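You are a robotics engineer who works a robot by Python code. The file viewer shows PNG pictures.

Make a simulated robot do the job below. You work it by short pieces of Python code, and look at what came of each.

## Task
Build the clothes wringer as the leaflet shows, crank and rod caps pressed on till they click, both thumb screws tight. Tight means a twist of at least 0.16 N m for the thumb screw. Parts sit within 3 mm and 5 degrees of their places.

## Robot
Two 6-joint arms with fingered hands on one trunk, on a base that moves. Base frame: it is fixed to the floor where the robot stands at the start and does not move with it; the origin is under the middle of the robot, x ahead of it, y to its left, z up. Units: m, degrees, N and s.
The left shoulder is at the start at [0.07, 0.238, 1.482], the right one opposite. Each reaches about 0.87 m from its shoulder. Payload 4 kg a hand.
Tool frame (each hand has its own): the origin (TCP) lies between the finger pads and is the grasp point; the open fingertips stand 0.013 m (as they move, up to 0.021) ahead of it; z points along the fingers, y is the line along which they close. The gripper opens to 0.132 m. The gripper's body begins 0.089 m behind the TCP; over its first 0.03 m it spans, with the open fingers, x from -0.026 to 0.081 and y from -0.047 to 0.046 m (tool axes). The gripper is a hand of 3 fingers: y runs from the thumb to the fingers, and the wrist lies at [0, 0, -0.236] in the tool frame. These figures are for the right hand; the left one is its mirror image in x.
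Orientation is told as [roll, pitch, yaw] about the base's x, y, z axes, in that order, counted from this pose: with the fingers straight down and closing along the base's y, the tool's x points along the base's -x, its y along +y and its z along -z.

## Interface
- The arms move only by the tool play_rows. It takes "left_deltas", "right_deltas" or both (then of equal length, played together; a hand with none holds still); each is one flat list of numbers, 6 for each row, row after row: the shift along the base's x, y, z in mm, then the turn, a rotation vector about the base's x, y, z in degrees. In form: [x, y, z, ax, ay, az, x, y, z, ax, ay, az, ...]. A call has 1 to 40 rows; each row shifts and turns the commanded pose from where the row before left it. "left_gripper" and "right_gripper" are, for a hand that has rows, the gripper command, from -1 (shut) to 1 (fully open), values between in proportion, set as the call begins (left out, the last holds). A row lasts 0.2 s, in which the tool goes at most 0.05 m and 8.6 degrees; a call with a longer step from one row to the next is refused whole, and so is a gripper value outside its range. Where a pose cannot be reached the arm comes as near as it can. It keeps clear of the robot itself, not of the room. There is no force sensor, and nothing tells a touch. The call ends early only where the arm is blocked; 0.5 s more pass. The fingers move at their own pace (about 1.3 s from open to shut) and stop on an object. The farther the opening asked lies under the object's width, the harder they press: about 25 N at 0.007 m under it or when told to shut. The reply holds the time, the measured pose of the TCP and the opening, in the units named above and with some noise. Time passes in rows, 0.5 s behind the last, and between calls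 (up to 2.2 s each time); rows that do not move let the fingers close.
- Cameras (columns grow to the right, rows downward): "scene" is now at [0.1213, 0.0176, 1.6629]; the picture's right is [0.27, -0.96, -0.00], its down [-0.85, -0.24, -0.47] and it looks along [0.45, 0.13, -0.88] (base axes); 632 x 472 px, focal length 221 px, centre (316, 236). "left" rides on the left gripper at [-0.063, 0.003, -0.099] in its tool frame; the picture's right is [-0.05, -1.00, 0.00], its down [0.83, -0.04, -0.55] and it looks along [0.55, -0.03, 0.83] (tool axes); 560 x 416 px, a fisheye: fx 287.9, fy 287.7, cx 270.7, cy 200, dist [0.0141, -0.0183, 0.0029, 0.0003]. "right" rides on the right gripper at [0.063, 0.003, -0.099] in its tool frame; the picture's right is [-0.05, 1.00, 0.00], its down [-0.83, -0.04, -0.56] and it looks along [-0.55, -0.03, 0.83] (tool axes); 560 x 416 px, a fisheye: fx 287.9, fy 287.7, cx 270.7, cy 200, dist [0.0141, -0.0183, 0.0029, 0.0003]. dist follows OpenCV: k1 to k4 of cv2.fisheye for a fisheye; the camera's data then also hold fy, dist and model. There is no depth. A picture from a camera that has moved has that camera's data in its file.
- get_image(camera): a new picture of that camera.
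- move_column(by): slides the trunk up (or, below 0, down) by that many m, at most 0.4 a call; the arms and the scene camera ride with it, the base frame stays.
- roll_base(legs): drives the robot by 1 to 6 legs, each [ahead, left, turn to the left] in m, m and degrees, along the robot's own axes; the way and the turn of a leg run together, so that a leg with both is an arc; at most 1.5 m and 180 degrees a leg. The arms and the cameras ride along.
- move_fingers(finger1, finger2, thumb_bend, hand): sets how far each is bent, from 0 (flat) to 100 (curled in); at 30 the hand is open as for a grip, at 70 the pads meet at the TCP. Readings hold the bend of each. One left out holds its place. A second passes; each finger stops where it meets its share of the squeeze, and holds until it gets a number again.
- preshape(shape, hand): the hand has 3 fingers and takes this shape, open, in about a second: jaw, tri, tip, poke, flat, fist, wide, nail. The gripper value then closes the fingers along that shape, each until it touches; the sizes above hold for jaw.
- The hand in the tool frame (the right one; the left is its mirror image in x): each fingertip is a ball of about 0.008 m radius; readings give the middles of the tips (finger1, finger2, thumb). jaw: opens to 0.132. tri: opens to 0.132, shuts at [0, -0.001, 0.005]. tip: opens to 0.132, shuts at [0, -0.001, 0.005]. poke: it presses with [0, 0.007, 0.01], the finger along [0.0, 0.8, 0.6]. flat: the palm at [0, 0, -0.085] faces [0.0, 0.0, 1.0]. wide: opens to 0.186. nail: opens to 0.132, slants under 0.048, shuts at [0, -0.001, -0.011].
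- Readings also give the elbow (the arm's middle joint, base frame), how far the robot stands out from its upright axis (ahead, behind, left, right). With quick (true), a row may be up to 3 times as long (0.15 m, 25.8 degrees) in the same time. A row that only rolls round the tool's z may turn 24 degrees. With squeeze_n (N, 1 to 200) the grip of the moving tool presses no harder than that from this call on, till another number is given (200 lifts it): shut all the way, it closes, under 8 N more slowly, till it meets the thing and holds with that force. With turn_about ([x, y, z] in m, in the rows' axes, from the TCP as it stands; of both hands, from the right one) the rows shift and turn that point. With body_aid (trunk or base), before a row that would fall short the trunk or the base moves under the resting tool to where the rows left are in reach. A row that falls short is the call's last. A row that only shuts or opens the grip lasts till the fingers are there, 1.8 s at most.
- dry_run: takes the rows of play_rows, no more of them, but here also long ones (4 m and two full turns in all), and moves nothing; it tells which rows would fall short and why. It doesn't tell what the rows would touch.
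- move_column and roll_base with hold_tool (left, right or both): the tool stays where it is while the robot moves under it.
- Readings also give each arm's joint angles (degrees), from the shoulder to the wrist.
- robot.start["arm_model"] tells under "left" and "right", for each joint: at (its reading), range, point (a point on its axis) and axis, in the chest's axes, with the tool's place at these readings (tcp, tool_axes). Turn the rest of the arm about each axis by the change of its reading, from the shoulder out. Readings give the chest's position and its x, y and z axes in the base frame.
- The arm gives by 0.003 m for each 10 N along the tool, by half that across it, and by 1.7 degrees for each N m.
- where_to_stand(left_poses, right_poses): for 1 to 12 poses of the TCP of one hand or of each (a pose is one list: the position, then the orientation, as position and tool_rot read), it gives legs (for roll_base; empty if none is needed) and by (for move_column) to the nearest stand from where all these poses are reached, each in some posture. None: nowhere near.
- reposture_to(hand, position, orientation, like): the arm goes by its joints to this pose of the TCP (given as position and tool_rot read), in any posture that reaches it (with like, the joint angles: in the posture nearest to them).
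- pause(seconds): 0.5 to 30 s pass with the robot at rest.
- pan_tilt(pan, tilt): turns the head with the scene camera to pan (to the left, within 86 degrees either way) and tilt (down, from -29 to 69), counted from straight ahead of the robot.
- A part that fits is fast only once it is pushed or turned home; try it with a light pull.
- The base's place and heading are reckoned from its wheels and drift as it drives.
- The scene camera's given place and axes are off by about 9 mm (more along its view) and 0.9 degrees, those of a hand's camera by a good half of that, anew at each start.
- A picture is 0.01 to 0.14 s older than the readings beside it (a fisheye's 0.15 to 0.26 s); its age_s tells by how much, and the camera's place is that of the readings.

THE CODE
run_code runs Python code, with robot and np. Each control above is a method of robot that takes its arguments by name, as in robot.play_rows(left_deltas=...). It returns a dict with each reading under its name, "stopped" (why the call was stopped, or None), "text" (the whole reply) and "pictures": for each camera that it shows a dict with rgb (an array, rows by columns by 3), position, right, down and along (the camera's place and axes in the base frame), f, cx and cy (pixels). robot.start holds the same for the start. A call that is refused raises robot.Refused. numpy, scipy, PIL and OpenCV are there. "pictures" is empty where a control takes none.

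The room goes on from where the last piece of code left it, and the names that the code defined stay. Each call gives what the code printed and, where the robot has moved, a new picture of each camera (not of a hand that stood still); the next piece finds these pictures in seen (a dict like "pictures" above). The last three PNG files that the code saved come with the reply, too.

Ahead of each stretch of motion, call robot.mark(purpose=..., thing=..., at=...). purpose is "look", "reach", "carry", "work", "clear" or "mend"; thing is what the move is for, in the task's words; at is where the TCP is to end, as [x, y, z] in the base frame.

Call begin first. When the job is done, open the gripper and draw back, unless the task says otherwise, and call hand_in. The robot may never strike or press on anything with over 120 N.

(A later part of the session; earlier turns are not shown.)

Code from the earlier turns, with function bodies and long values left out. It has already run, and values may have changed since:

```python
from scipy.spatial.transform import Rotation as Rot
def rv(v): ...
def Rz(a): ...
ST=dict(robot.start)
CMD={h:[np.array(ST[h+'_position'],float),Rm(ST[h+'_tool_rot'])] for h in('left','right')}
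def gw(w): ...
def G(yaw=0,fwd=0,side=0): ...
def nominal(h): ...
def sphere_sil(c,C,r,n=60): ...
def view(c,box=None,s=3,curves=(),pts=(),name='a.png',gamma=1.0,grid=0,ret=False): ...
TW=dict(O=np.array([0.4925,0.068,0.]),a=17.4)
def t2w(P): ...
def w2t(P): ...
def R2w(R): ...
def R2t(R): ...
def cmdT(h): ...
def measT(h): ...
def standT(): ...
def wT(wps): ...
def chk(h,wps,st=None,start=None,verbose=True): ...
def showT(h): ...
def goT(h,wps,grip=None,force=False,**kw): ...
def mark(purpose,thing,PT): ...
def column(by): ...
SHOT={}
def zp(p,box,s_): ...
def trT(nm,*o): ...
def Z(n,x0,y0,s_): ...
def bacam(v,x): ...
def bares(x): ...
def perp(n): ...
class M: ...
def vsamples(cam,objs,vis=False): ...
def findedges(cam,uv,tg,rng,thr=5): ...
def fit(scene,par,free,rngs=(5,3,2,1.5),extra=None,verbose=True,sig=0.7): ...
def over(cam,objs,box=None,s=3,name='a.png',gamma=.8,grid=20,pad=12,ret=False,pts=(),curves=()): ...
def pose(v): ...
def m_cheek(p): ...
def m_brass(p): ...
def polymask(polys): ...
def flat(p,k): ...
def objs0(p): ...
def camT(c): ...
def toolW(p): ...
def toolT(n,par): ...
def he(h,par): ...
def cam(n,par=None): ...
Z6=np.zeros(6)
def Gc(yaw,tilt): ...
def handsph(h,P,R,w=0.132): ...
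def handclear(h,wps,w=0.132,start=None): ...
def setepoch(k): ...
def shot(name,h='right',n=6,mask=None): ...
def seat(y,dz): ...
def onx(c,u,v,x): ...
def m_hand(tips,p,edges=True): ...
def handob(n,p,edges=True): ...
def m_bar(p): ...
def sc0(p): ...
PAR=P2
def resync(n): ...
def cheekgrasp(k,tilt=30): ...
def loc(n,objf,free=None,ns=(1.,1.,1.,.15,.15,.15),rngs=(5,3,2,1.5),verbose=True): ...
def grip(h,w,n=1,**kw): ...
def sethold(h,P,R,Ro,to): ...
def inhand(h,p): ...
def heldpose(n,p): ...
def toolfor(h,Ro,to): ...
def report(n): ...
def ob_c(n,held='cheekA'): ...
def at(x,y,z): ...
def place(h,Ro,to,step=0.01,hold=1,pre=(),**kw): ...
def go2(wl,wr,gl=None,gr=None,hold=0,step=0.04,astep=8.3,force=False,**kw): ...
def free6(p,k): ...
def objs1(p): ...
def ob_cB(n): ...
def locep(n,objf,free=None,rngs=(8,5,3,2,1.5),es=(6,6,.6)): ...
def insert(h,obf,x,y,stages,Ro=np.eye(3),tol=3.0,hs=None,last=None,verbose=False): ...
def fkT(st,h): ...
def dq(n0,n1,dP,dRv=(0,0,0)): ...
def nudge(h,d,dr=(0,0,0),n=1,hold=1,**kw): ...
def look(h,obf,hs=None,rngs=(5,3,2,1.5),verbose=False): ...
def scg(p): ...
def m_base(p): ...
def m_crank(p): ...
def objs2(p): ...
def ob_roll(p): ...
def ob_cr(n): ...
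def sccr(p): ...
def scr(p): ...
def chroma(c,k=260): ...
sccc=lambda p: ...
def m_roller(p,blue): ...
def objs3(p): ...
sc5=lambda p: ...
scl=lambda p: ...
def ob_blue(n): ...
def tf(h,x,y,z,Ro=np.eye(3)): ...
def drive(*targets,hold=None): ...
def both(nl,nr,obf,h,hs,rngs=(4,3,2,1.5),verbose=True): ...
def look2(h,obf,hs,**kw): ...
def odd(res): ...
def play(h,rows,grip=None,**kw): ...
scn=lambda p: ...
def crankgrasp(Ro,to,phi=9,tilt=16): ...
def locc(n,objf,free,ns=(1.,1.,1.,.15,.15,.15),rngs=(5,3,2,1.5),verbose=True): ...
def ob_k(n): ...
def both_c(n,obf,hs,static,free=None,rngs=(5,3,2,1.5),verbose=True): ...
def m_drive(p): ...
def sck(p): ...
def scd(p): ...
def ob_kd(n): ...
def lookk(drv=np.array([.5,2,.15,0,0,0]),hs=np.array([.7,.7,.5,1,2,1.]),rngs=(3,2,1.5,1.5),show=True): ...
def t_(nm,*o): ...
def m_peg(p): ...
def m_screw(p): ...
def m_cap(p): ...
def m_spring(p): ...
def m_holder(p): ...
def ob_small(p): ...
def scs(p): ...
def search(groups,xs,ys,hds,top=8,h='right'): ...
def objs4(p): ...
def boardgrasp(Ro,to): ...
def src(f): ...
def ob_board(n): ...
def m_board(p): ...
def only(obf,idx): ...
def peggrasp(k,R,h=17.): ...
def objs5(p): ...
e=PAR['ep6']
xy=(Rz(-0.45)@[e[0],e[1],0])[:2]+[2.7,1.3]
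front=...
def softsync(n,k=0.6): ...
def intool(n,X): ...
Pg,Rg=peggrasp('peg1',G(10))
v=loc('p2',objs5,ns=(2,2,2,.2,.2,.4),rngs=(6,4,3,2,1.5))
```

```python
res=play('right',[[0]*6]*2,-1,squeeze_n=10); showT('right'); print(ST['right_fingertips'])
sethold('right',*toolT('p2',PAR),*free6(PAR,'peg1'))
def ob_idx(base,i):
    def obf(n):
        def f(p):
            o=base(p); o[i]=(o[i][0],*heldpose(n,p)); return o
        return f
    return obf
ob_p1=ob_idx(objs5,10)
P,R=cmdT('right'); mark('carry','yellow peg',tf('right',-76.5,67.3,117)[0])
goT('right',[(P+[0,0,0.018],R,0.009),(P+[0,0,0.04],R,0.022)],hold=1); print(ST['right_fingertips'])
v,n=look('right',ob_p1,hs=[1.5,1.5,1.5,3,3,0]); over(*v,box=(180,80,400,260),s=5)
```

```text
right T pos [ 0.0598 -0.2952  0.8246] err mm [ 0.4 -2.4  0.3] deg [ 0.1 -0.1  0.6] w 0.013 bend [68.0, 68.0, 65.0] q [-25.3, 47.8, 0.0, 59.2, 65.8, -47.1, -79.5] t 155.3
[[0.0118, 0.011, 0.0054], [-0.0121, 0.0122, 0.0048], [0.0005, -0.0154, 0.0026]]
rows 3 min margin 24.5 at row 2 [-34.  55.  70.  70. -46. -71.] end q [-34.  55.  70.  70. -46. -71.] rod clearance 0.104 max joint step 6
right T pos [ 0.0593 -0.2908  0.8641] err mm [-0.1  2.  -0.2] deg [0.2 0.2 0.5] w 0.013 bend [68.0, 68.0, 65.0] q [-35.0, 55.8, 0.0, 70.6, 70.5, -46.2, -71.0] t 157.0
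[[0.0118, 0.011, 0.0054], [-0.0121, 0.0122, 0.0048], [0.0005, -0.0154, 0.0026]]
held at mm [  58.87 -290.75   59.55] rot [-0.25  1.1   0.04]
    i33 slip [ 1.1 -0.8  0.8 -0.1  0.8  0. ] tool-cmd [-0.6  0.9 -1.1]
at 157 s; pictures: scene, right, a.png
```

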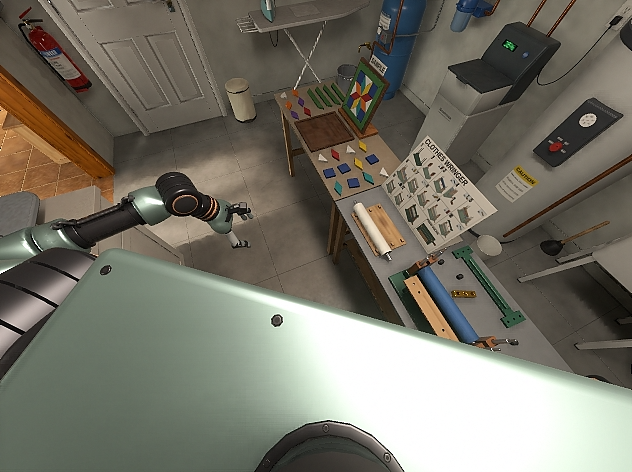

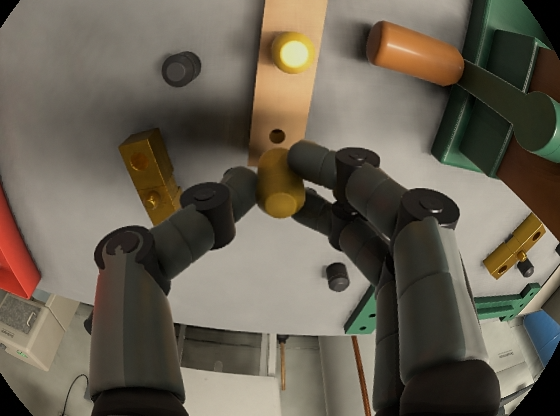

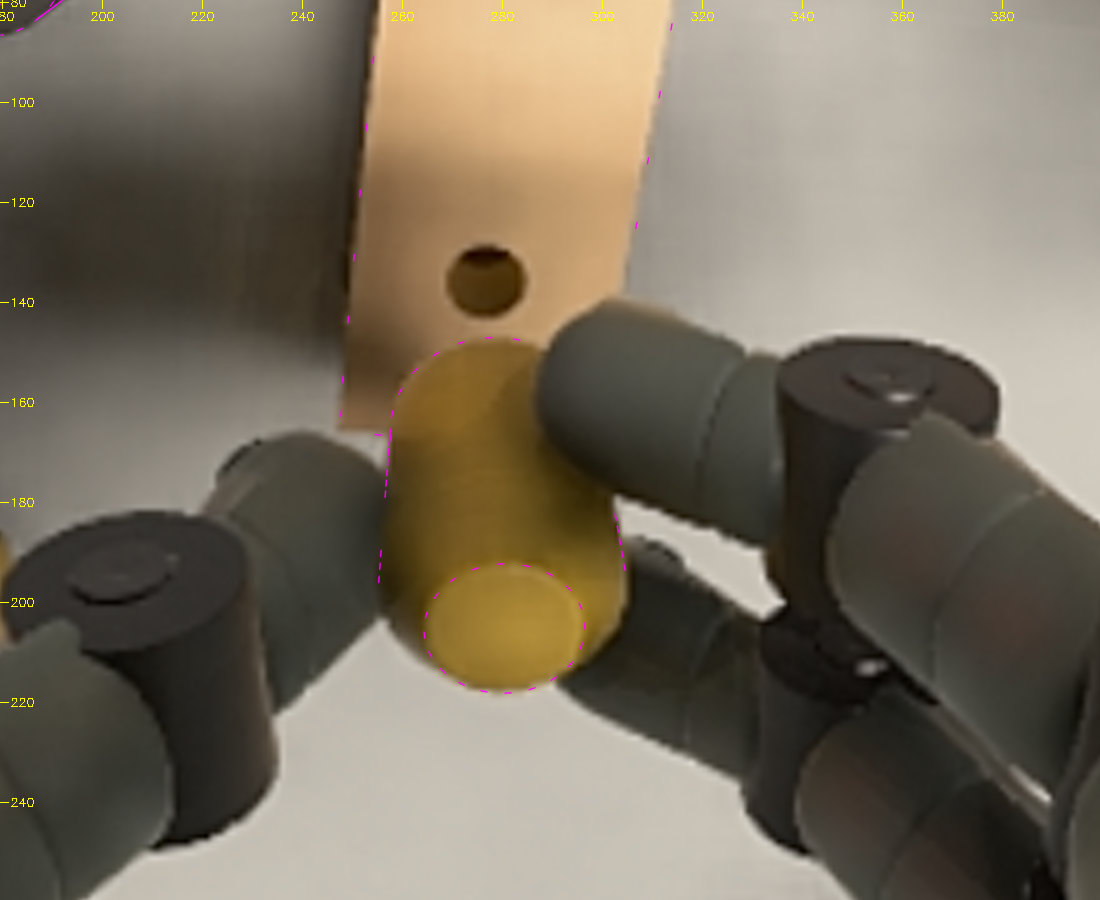

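```python
wps=[(at(-10,-275,118),G(10,10,-10)),(at(-80,-230,145),G(10,12,-15)),(at(-105,-150,168),G(10,5,-10)),(at(-95,-50,178),G(10,0,-3)),tf('right',-80,40,150),tf('right',-76.5,67.3,140),tf('right',-76.5,67.3,132)+(0.008,)]
handclear('right',wps,0.02)
goT('right',wps,step=0.048,hold=3)
def m_hole(p,r=4.3): m=M(); m.Cir((0,0,0),(0,0,1),r,24); return m
v,n=look('right',ob_p1,hs=[.3,.3,.3,1,1,0],rngs=(8,5,3,2,1.5),verbose=True); over(*v,box=(0,0,560,416),s=2)
```

```text
hand-rod clearance (np.float64(0.0358), 10, array([-0.057, -0.245,  0.917]))
rows 16 min margin 13.0 at row 2 [-53.  58. 106.  27. -56. -20.] end q [ -6.   9. 101.   9. -94. -46.] rod clearance 0.089 max joint step 21
right T pos [-0.0807  0.0659  0.9351] err mm [-3.6 -0.1 -0.6] deg [0.  0.2 0.5] w 0.013 bend [68.0, 68.0, 65.0] q [-7.1, 8.9, 0.0, 102.2, 8.4, -94.1, -47.1] t 161.1
edges n:median px ['851:0.29']
   n_i34 [-0.49 -0.46  0.56  0.02  0.08  0.04] +- [0.06 0.13 0.11 0.03 0.02 0.02]
   hd_right [ 0.88 -0.9   0.74 -0.57  0.86  0.  ] +- [0.21 0.16 0.27 0.4  0.49 0.  ]
held at mm [-80.34  67.17 130.58] rot [-0.43  0.29  0.69]
    i34 slip [-0.2 -0.  -0.1 -0.4  0.1  0. ] tool-cmd [-3.6 -0.1 -1.3]
at 161 s; pictures: scene, right, a.png
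```

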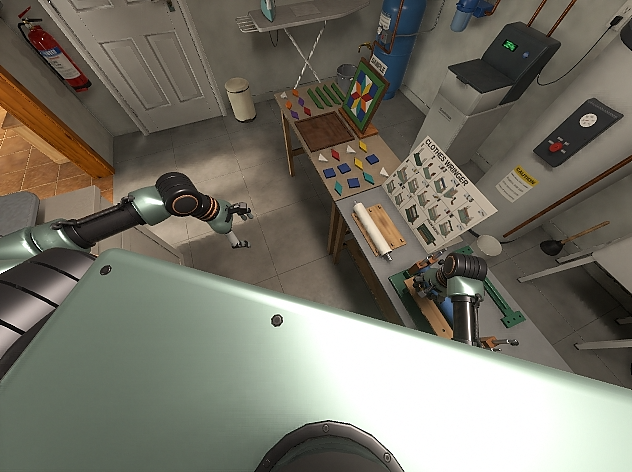

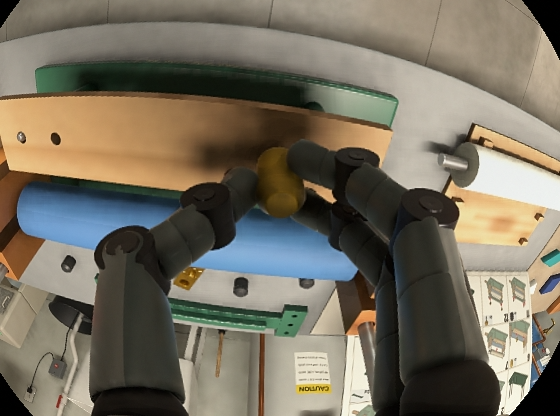

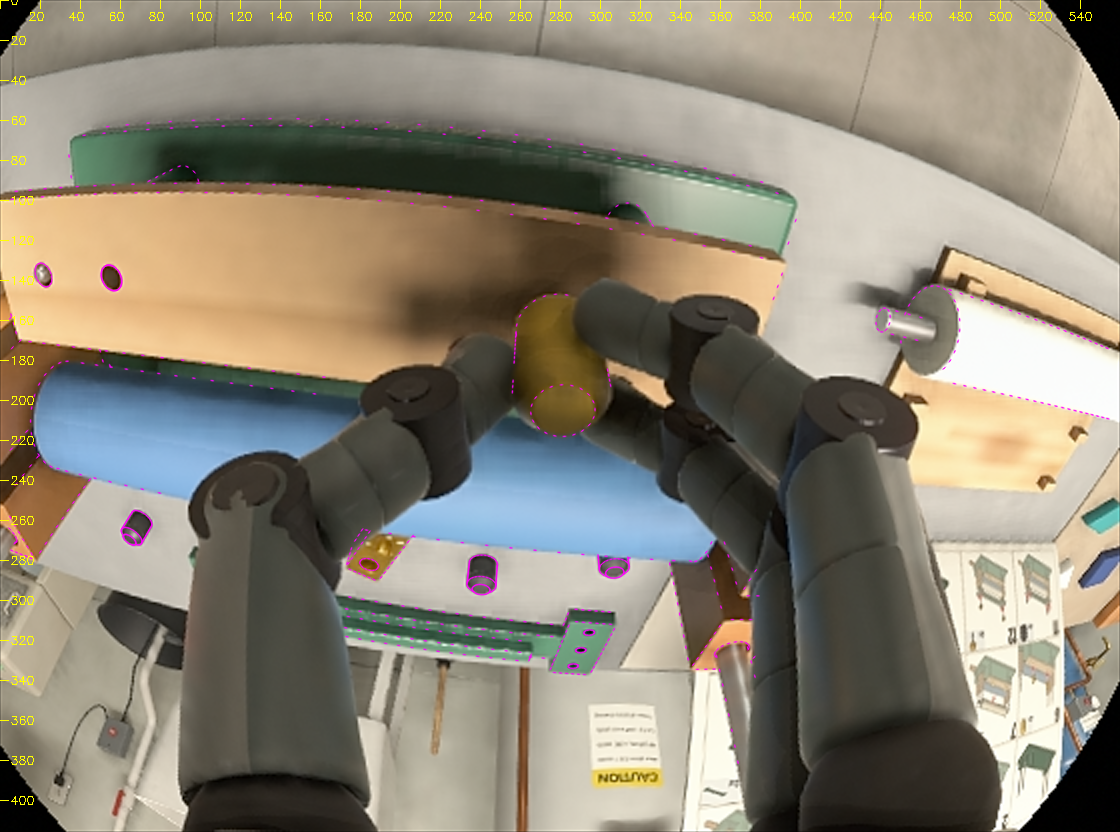

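```python
def joint(ns_,obfs,free,rngs=(3,2,1.5),verbose=True,s=(2,2,2,.2,.2,.3)):
    scn=lambda p:[(cam(k,p),f(p)+[handob(k,p,False)]) for k,f in zip(ns_,obfs)]
    fr={'n_'+k:(np.array(s),Z6) for k in ns_}; fr.update(free)
    PAR.update(fit(scn,PAR,fr,rngs,verbose=verbose)); return scn(PAR)
sc=joint(['b4','i34'],[objs5,ob_p1('i34')],{'brd':[1,1,1,.5,1,.5],'board':[.3,.2,.3,.3,.3,.2]}); report('i34')
Ro,to=free6(PAR,'brd'); HL=(to+Ro@np.array([0,PAR['board'][4],PAR['board'][2]])/1000-at(0,0,0))*1000; HRr=(to+Ro@np.array([0,-PAR['board'][4],PAR['board'][2]])/1000-at(0,0,0))*1000; print(HL,HRr)
```

```text
edges n:median px ['782:0.19', '849:0.26']
   n_b4 [ 0.75 -0.83 -1.37  0.12 -0.1  -0.02] +- [0.09 0.2  0.16 0.05 0.03 0.02]
   n_i34 [-0.86 -0.11  0.41  0.02  0.02 -0.02] +- [0.09 0.17 0.14 0.03 0.03 0.02]
   brd [-76.79   0.16 107.21   0.05   0.03   0.01] +- [0.1  0.19 0.3  0.11 0.35 0.04]
   board [124.7   26.93   9.45  99.86  67.29   4.21] +- [0.21 0.07 0.24 0.2  0.14 0.04]
held at mm [-80.68  67.51 130.43] rot [-0.43  0.22  0.62]
[-76.7947  67.4451 116.7177] [-76.7797 -67.1308 116.607 ]
at 161 s; pictures: none, as the robot has not moved
```

```python
nudge('right',(2.9,0,-2),(0.3,0,0),n=1,hold=2)
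v,n=look('right',ob_p1,hs=[.2,.2,.2,.5,.5,0]); over(*v,box=(200,90,380,240),s=6,gamma=.6)
```

```text
right T pos [-0.0779  0.067   0.9339] err mm [-3.7  0.9  0.2] deg [-0.3  0.2  0.5] w 0.013 bend [68.0, 68.0, 65.0] q [-6.8, 9.2, 0.0, 101.6, 8.7, -93.9, -47.1] t 161.7
held at mm [-77.17  67.1  129.39] rot [-0.5   0.32  0.6 ]
    i35 slip [-0.  -0.  -0.  -0.1  0.1  0. ] tool-cmd [-3.3 -0.1 -0.5]
at 162 s; pictures: scene, a.png
```

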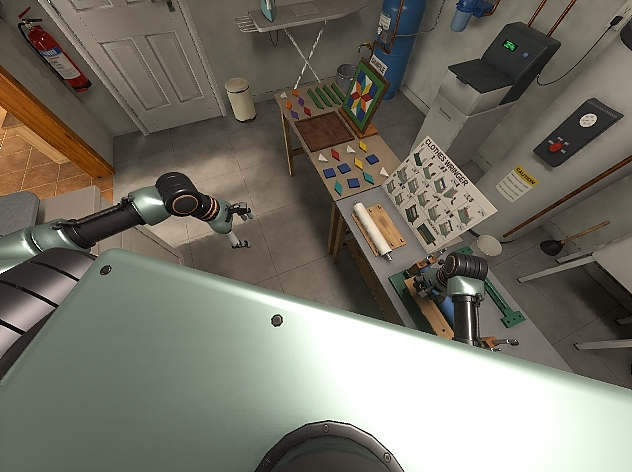

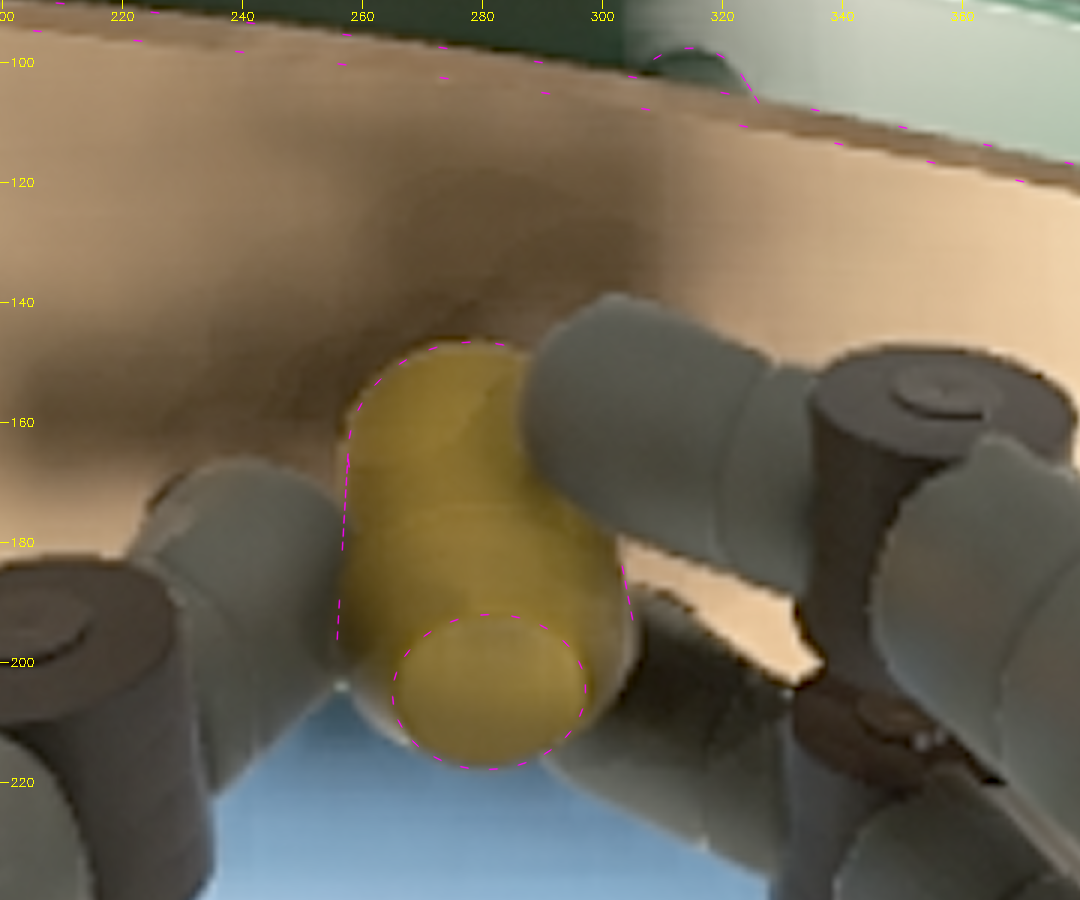

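```python
play('right',[list(Rz(TW['a'])@np.array(d))+[0,0,0] for d in [(0.3,0.3,-2.5),(0,0,-2.5),(0,0,-2.5)]]+[[0]*6]); showT('right')
v,n=look('right',ob_p1,hs=[1,1,1.5,3,3,0]); over(*v,box=(200,90,380,240),s=6,gamma=.6)
```

```text
right T pos [-0.0766  0.0654  0.9284] err mm [-2.7 -1.   2.2] deg [-0.1  0.1  0.6] w 0.013 bend [68.0, 68.0, 65.0] q [-6.7, 9.3, 0.0, 100.5, 8.9, -92.8, -47.2] t 162.7
held at mm [-75.54  65.99 124.53] rot [-2.48  0.6   0.62]
    i36 slip [-0.1 -0.8  0.4 -2.1  0.3  0. ] tool-cmd [-1.9 -0.8  1.7]
at 163 s; pictures: scene, right, a.png
```

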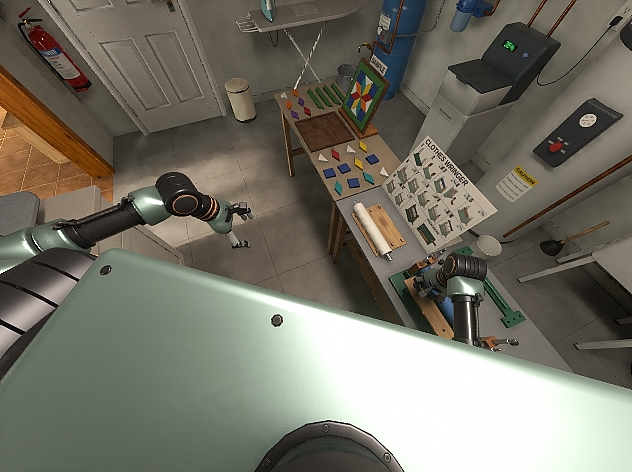

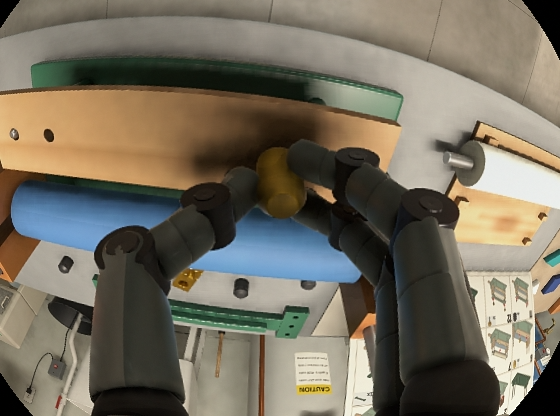

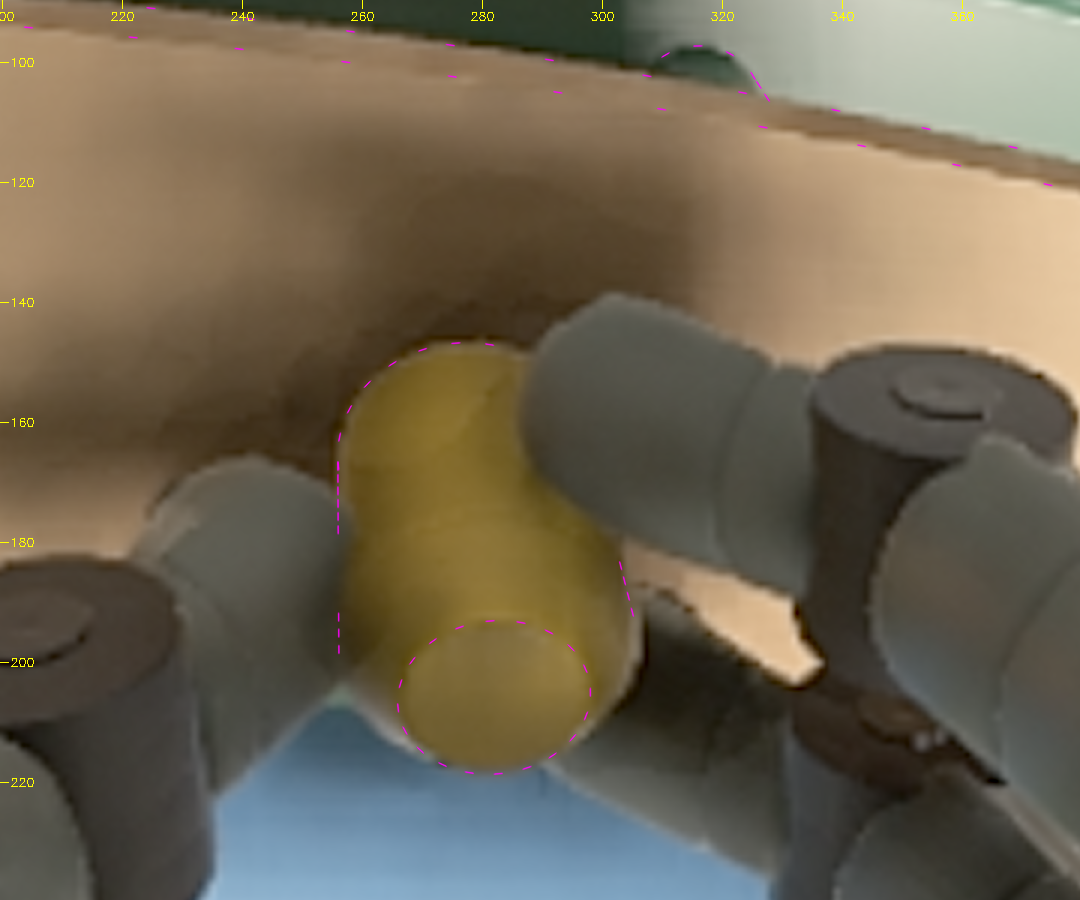

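```python
play('right',[list(Rz(TW['a'])@np.array(d))+[0,0,0] for d in [(0,0,2.6),(-0.3,0.6,0)]]+[[0]*6]*2); showT('right')
def tipof(n,L): Ro,to=heldpose(n,PAR); return np.round((to+Ro@np.array([0,0,-L/1000])-at(0,0,0))*1000,2)
v,n=look('right',ob_p1,hs=[1,1,1,3,3,0]); print(tipof(n,8)); over(*v,box=(200,90,380,240),s=6,gamma=.6)
```

```text
right T pos [-0.0765  0.066   0.929 ] err mm [-2.3 -1.   0.2] deg [-0.3  0.2  0.5] w 0.0112 bend [68.0, 68.0, 66.0] q [-6.7, 9.3, 0.0, 100.7, 8.8, -93.1, -47.2] t 163.7
held at mm [-75.81  66.44 125.2 ] rot [0.81 0.33 0.63]
    i37 slip [-0.3  0.   0.2  3.3 -0.3  0. ] tool-cmd [-1.5 -0.9 -0.4]
[-75.86  66.55 117.2 ]
at 164 s; pictures: scene, a.png
```

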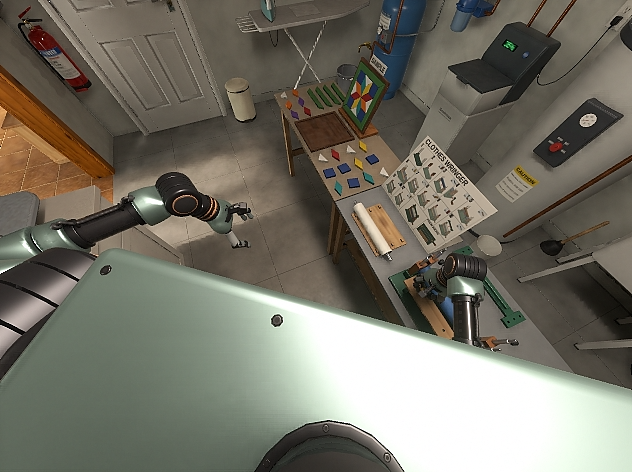

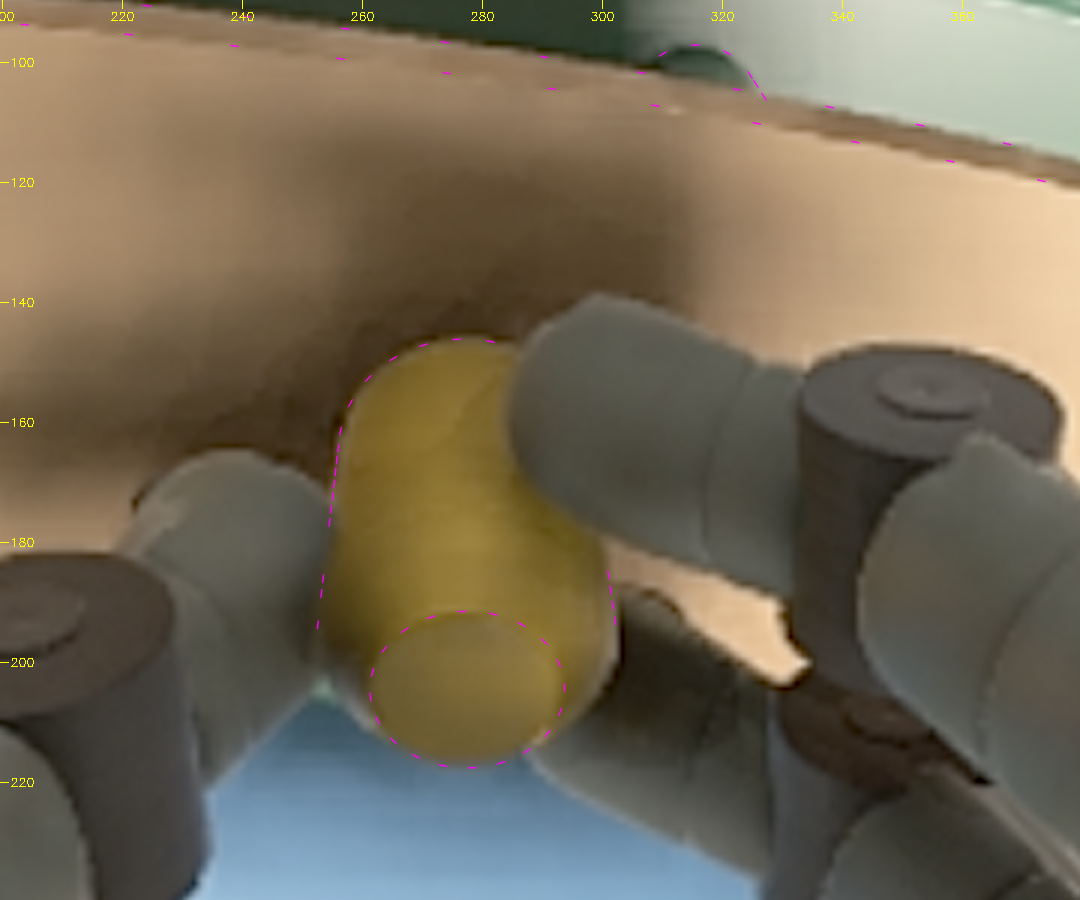

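```python
nudge('right',(-0.9,0.9,0),hold=2)
v,n=look('right',ob_p1,hs=[1,1,1,3,3,0]); print(tipof(n,8)); over(*v,box=(200,90,380,240),s=6,gamma=.6)
```

```text
right T pos [-0.0795  0.0674  0.9297] err mm [-4.4 -0.5  0.9] deg [-0.3  0.2  0.5] w 0.0112 bend [68.0, 68.0, 66.0] q [-6.8, 8.9, 0.0, 100.9, 8.4, -93.3, -47.2] t 164.4
held at mm [-77.59  67.36 125.99] rot [0.41 0.24 0.61]
    i38 slip [-0.   0.2  0.  -0.4 -0.1  0. ] tool-cmd [-2.4 -1.1  0.4]
[-77.63  67.41 117.99]
at 164 s; pictures: scene, a.png
```

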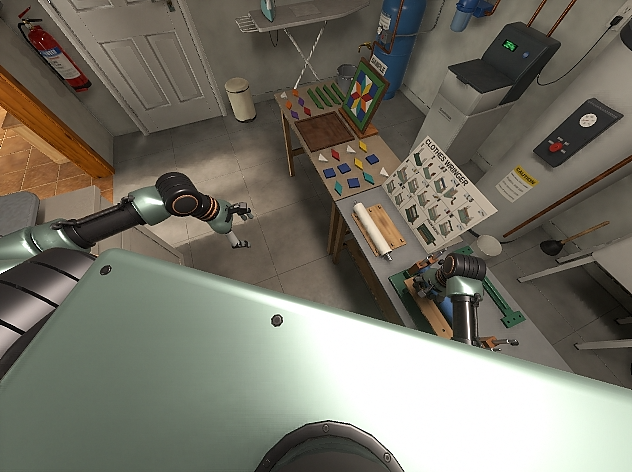

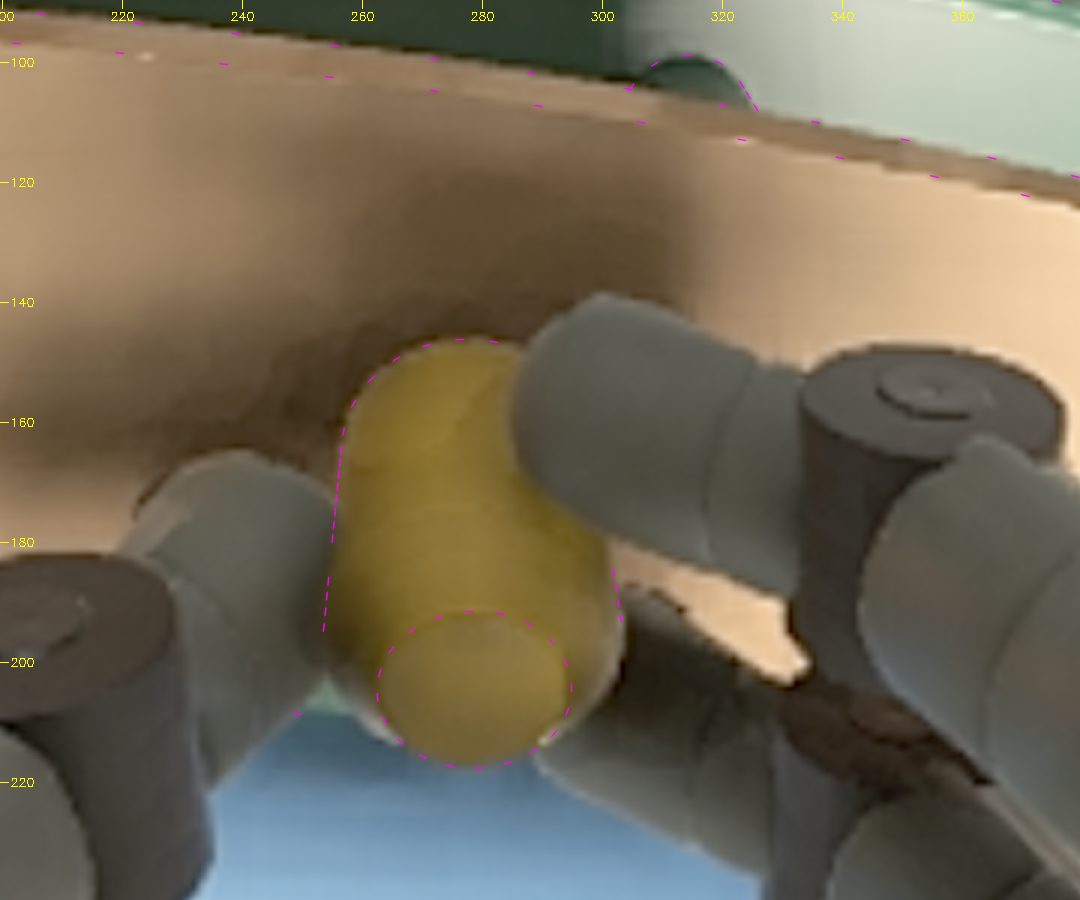

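```python
play('right',[list(Rz(TW['a'])@np.array(d))+[0,0,0] for d in [(0.3,0.1,-1.5),(0.1,0,-1.5),(0,0,-1.5)]]+[[0]*6]); showT('right')
v,n=look('right',ob_p1,hs=[1,1,1,3,3,0]); print(tipof(n,8))
```

```text
right T pos [-0.0764  0.068   0.9244] err mm [-1.7  0.1  0.1] deg [-0.3  0.2  0.5] w 0.0114 bend [68.0, 68.0, 66.0] q [-6.5, 8.8, 0.0, 99.7, 8.4, -92.4, -47.4] t 165.4
held at mm [-76.82  67.92 121.72] rot [0.2  0.13 0.61]
    i39 slip [-0.1 -0.   0.1 -0.2 -0.1  0. ] tool-cmd [-1.9 -0.6  0.5]
[-76.83  67.95 113.72]
at 165 s; pictures: scene, right
```

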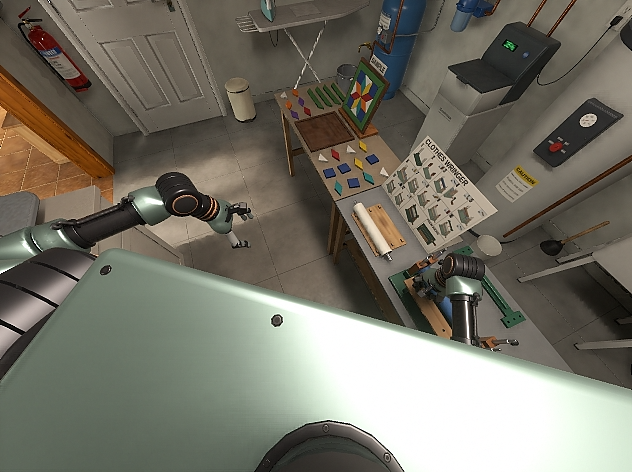

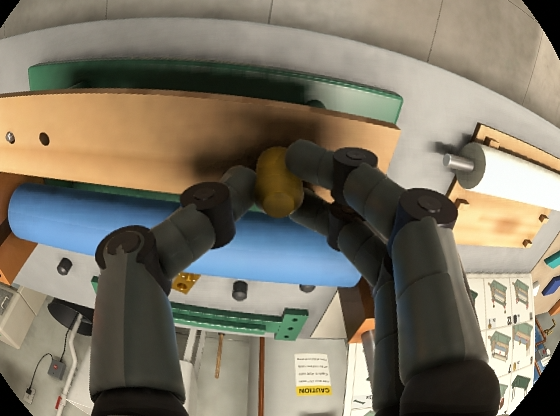

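```python
nudge('right',(0,-0.3,-6.0),n=2,hold=1)
v,n=look('right',ob_p1,hs=[1,1,1,3,3,0]); print(tipof(n,8))
```

```text
right T pos [-0.0771  0.068   0.9201] err mm [-2.4  0.4  1.8] deg [-0.3  0.2  0.5] w 0.0115 bend [68.0, 68.0, 66.0] q [-6.5, 8.8, 0.0, 98.9, 8.2, -91.5, -47.6] t 166.2
held at mm [-76.36  67.33 116.76] rot [-0.6   0.52  0.62]
    i40 slip [-0.2 -0.3  0.2 -0.8  0.4  0. ] tool-cmd [-1.3 -0.6  1.3]
[-76.43  67.25 108.76]
at 166 s; pictures: scene, right
```

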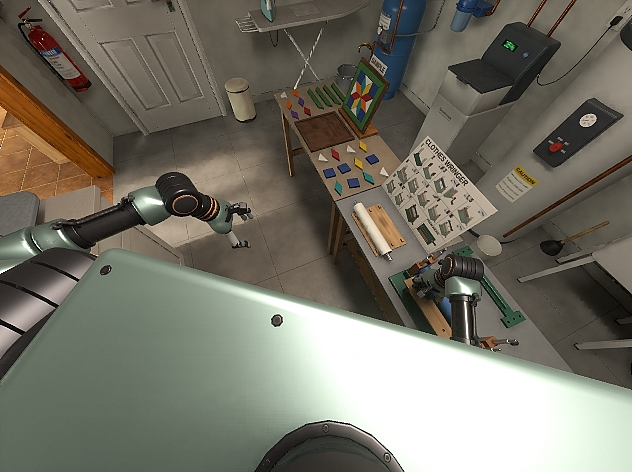

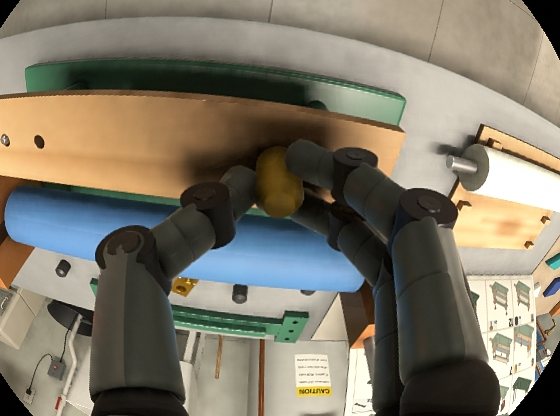

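```python
PAR['peg1']=np.array([-76.6,67.4,116.7,0,0,0])
P,R=cmdT('right'); mark('clear','yellow peg',P+[0,0,0.04])
res=play('right',[[0]*6],gw(0.035))
Pg,Rg=peggrasp('peg2',G(8))
wps=[(P+[0,0,0.03],R,0.03),(P+[-0.005,-0.03,0.046],R),(at(-95,-50,182),G(10,0,-3)),(at(-105,-150,165),G(10,5,-10)),(at(-80,-230,138),G(10,12,-15)),(at(-25,-280,108),G(9,8,-9)),(Pg+[-0.003,0,0.044],G(8,2,-2)),(Pg+[0,0,0.028],Rg,0.02)]
handclear('right',wps,0.04)
mark('reach','yellow peg',Pg)
goT('right',wps,step=0.048,hold=2)
shot('p3','right'); v=loc('p3',objs5,{'peg2':[1,1,0,0,0,0],'scr1':[1,1,1,0,0,0],'crankp':[0,1,0,0,5,0]},ns=(3,3,3,.3,.3,.5),rngs=(8,5,3,2,1.5)); over(*v,box=(0,0,560,416),s=2)
```

```text
hand-rod clearance (np.float64(0.0362), 10, array([-0.062, -0.247,  0.909]))
rows 17 min margin 13.0 at row 13 [-53.  58.  99.  34. -48. -25.] end q [-42.  54.  78.  65. -42. -61.] rod clearance 0.089 max joint step 15
right T pos [ 0.0032 -0.2944  0.8533] err mm [-4.1 -0.8  1.6] deg [-0.1 -0.   0.5] w 0.0351 bend [60.0, 59.0, 59.0] q [-44.0, 54.7, 0.0, 79.5, 64.2, -40.7, -59.4] t 171.4
edges n:median px ['515:0.24']
   n_p3 [-0.05 -0.48  0.1  -0.02 -0.01 -0.1 ] +- [0.1  0.1  0.11 0.05 0.03 0.03]
   peg2 [   7.45 -291.79   20.44    0.      0.      0.  ] +- [0.16 0.14 0.   0.   0.   0.  ]
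   scr1 [ -46.1  -292.69   46.85    0.      0.      0.  ] +- [0.14 0.18 0.52 0.   0.   0.  ]
   crankp [   0.62 -171.47   98.55   -0.16   97.18   -0.26] +- [0.   0.22 0.   0.   0.11 0.  ]
at 171 s; pictures: scene, right, a.png
```

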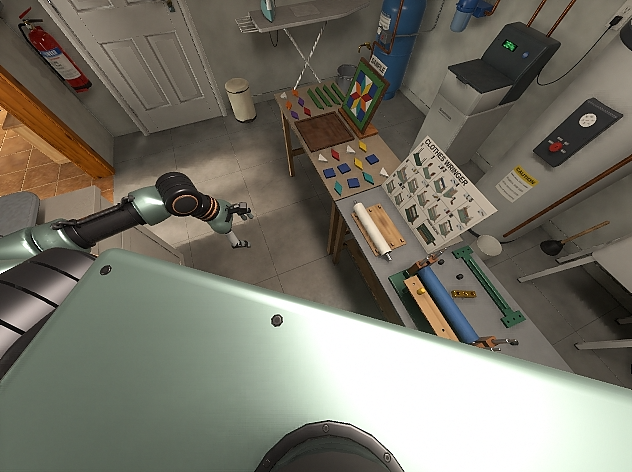

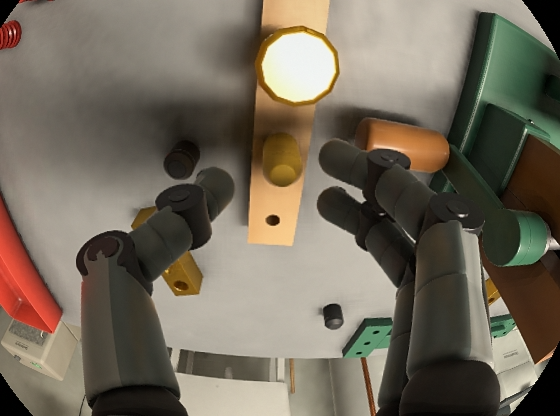

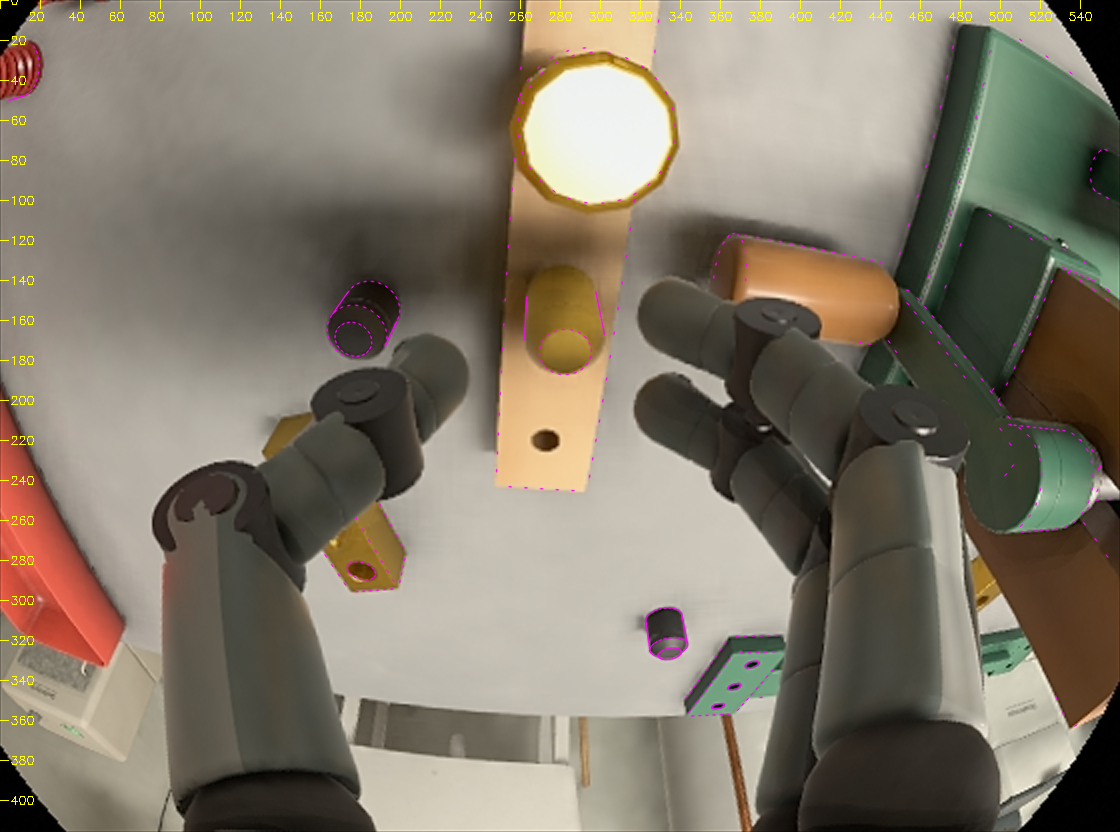

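```python
softsync('p3',0.6)
Pg,Rg=peggrasp('peg2',G(8))
goT('right',[(Pg+[0,0,0.014],Rg,0.016),(Pg,Rg,0.014)],hold=2)
shot('p4','right'); v=loc('p4',objs5,ns=(2,2,2,.2,.2,.4),rngs=(6,4,3,2,1.5)); over(*v,box=(140,0,420,280),s=3)
print(intool('p4',at(*PAR['peg2'][:2],38)))
```

```text
softsync [-3.6 -1.4  1.2] [-0.07 -0.06  0.37]
rows 2 min margin 27.5 at row 0 [-39.  51.  74.  63. -43. -64.] end q [-35.  48.  70.  62. -43. -68.] rod clearance 0.101 max joint step 4
right T pos [ 0.0073 -0.2945  0.8234] err mm [-0.5 -0.3 -0.3] deg [-0.   0.1 -0. ] w 0.0351 bend [60.0, 59.0, 59.0] q [-36.1, 48.0, 0.0, 71.3, 61.8, -43.0, -66.4] t 172.4
edges n:median px ['393:0.24']
   n_p4 [-0.22  0.62  0.86  0.    0.03 -0.11] +- [0.05 0.05 0.09 0.04 0.03 0.03]
[-0.1  1.5  4.3]
at 172 s; pictures: scene, right, a.png
```

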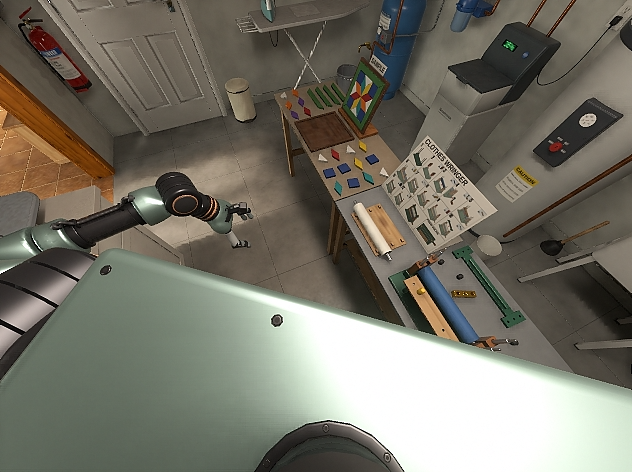

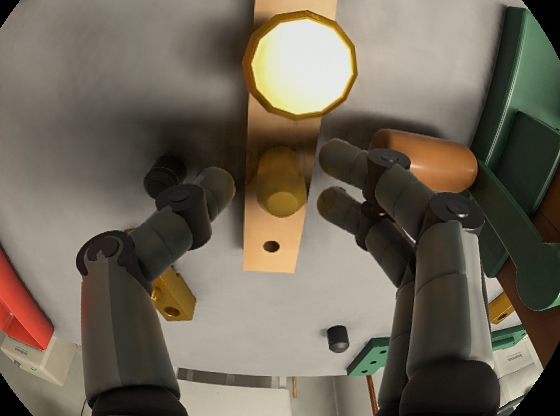

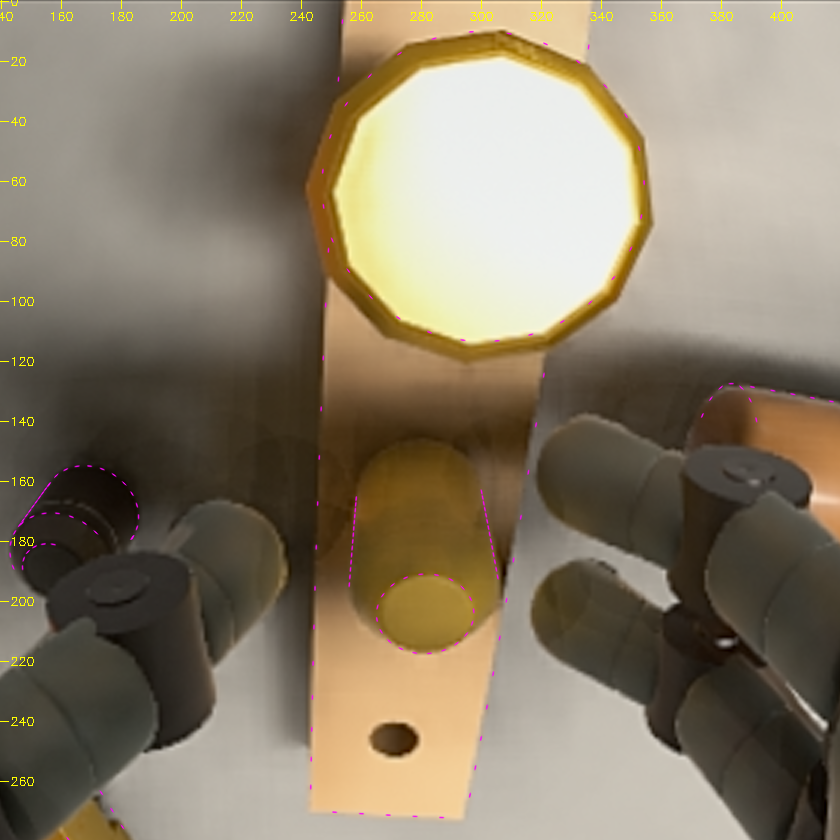

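```python
PAR['peg2'][2]=20.95; v=loc('p4',objs5,{'peg2':[1,1,0,0,0,0]},ns=(2,2,2,.2,.2,.4),rngs=(3,2,1.5)); print(intool('p4',at(*PAR['peg2'][:3])))
res=play('right',[[0]*6]*2,-1,squeeze_n=10); showT('right'); print(ST['right_fingertips'])
sethold('right',*toolT('p4',PAR),*free6(PAR,'peg2')); ob_p2=ob_idx(objs5,11)
assert 0.008<ST['right_grip_width']<0.018
P,R=cmdT('right'); mark('carry','yellow peg',tf('right',-76.8,-67.1,117)[0])
wps=[(P+[0,0,0.018],R,0.009),(P+[0,0,0.045],G(8,3,-3),0.03),(at(-25,-275,118),G(8,10,-10)),(at(-80,-230,145),G(8,12,-15)),(at(-100,-150,166),G(8,5,-10)),tf('right',-84,-85,150),tf('right',-76.8,-67.1,139),tf('right',-76.8,-67.1,130.5)+(0.009,)]
handclear('right',wps,0.02)
goT('right',wps,step=0.048,hold=3)
v,n=look('right',ob_p2,hs=[1,1,1,2,2,0],rngs=(8,5,3,2,1.5),verbose=True); print(tipof(n,8)); over(*v,box=(0,0,560,416),s=2)
```

```text
edges n:median px ['404:0.24']
   n_p4 [-0.26  0.78  0.94 -0.04  0.03 -0.15] +- [0.06 0.06 0.1  0.04 0.03 0.03]
   peg2 [   7.07 -291.56   20.95    0.      0.      0.  ] +- [0.15 0.11 0.   0.   0.   0.  ]
[ 0.2  1.6 21.5]
right T pos [ 0.0074 -0.2948  0.8234] err mm [-0.4 -0.7 -0.3] deg [-0.1  0.1 -0. ] w 0.0113 bend [68.0, 66.0, 66.0] q [-36.2, 48.1, 0.0, 71.3, 61.7, -43.0, -66.3] t 174.1
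[[0.0125, 0.0117, 0.0046], [-0.0119, 0.0145, 0.0063], [0.0008, -0.015, 0.0038]]
hand-rod clearance (np.float64(0.0363), 13, array([-0.087, -0.099,  0.952]))
rows 14 min margin 11.6 at row 4 [-54.  59. 102.  30. -50. -19.] end q [-27.  35. 112.  31. -81. -33.] rod clearance 0.092 max joint step 17
right T pos [-0.0766 -0.0668  0.9339] err mm [-0.2  1.8  0.7] deg [-0.1 -0.1  0.1] w 0.0108 bend [68.0, 67.0, 66.0] q [-27.5, 34.6, 0.0, 112.5, 30.5, -81.6, -33.2] t 177.6
edges n:median px ['1280:0.28']
   n_i41 [ 0.8  -0.25 -0.09 -0.05 -0.01 -0.12] +- [0.04 0.07 0.07 0.02 0.02 0.01]
   hd_right [ 0.49  0.15  0.48 -0.66  1.4   0.  ] +- [0.39 0.24 0.71 0.59 0.85 0.  ]
held at mm [-75.39 -65.35 131.79] rot [-0.82  1.3   0.04]
    i41 slip [ 0.5  0.1  0.5 -0.7  1.4  0. ] tool-cmd [0.9 1.7 0.8]
[-75.58 -65.46 123.79]
at 178 s; pictures: scene, right, a.png
```

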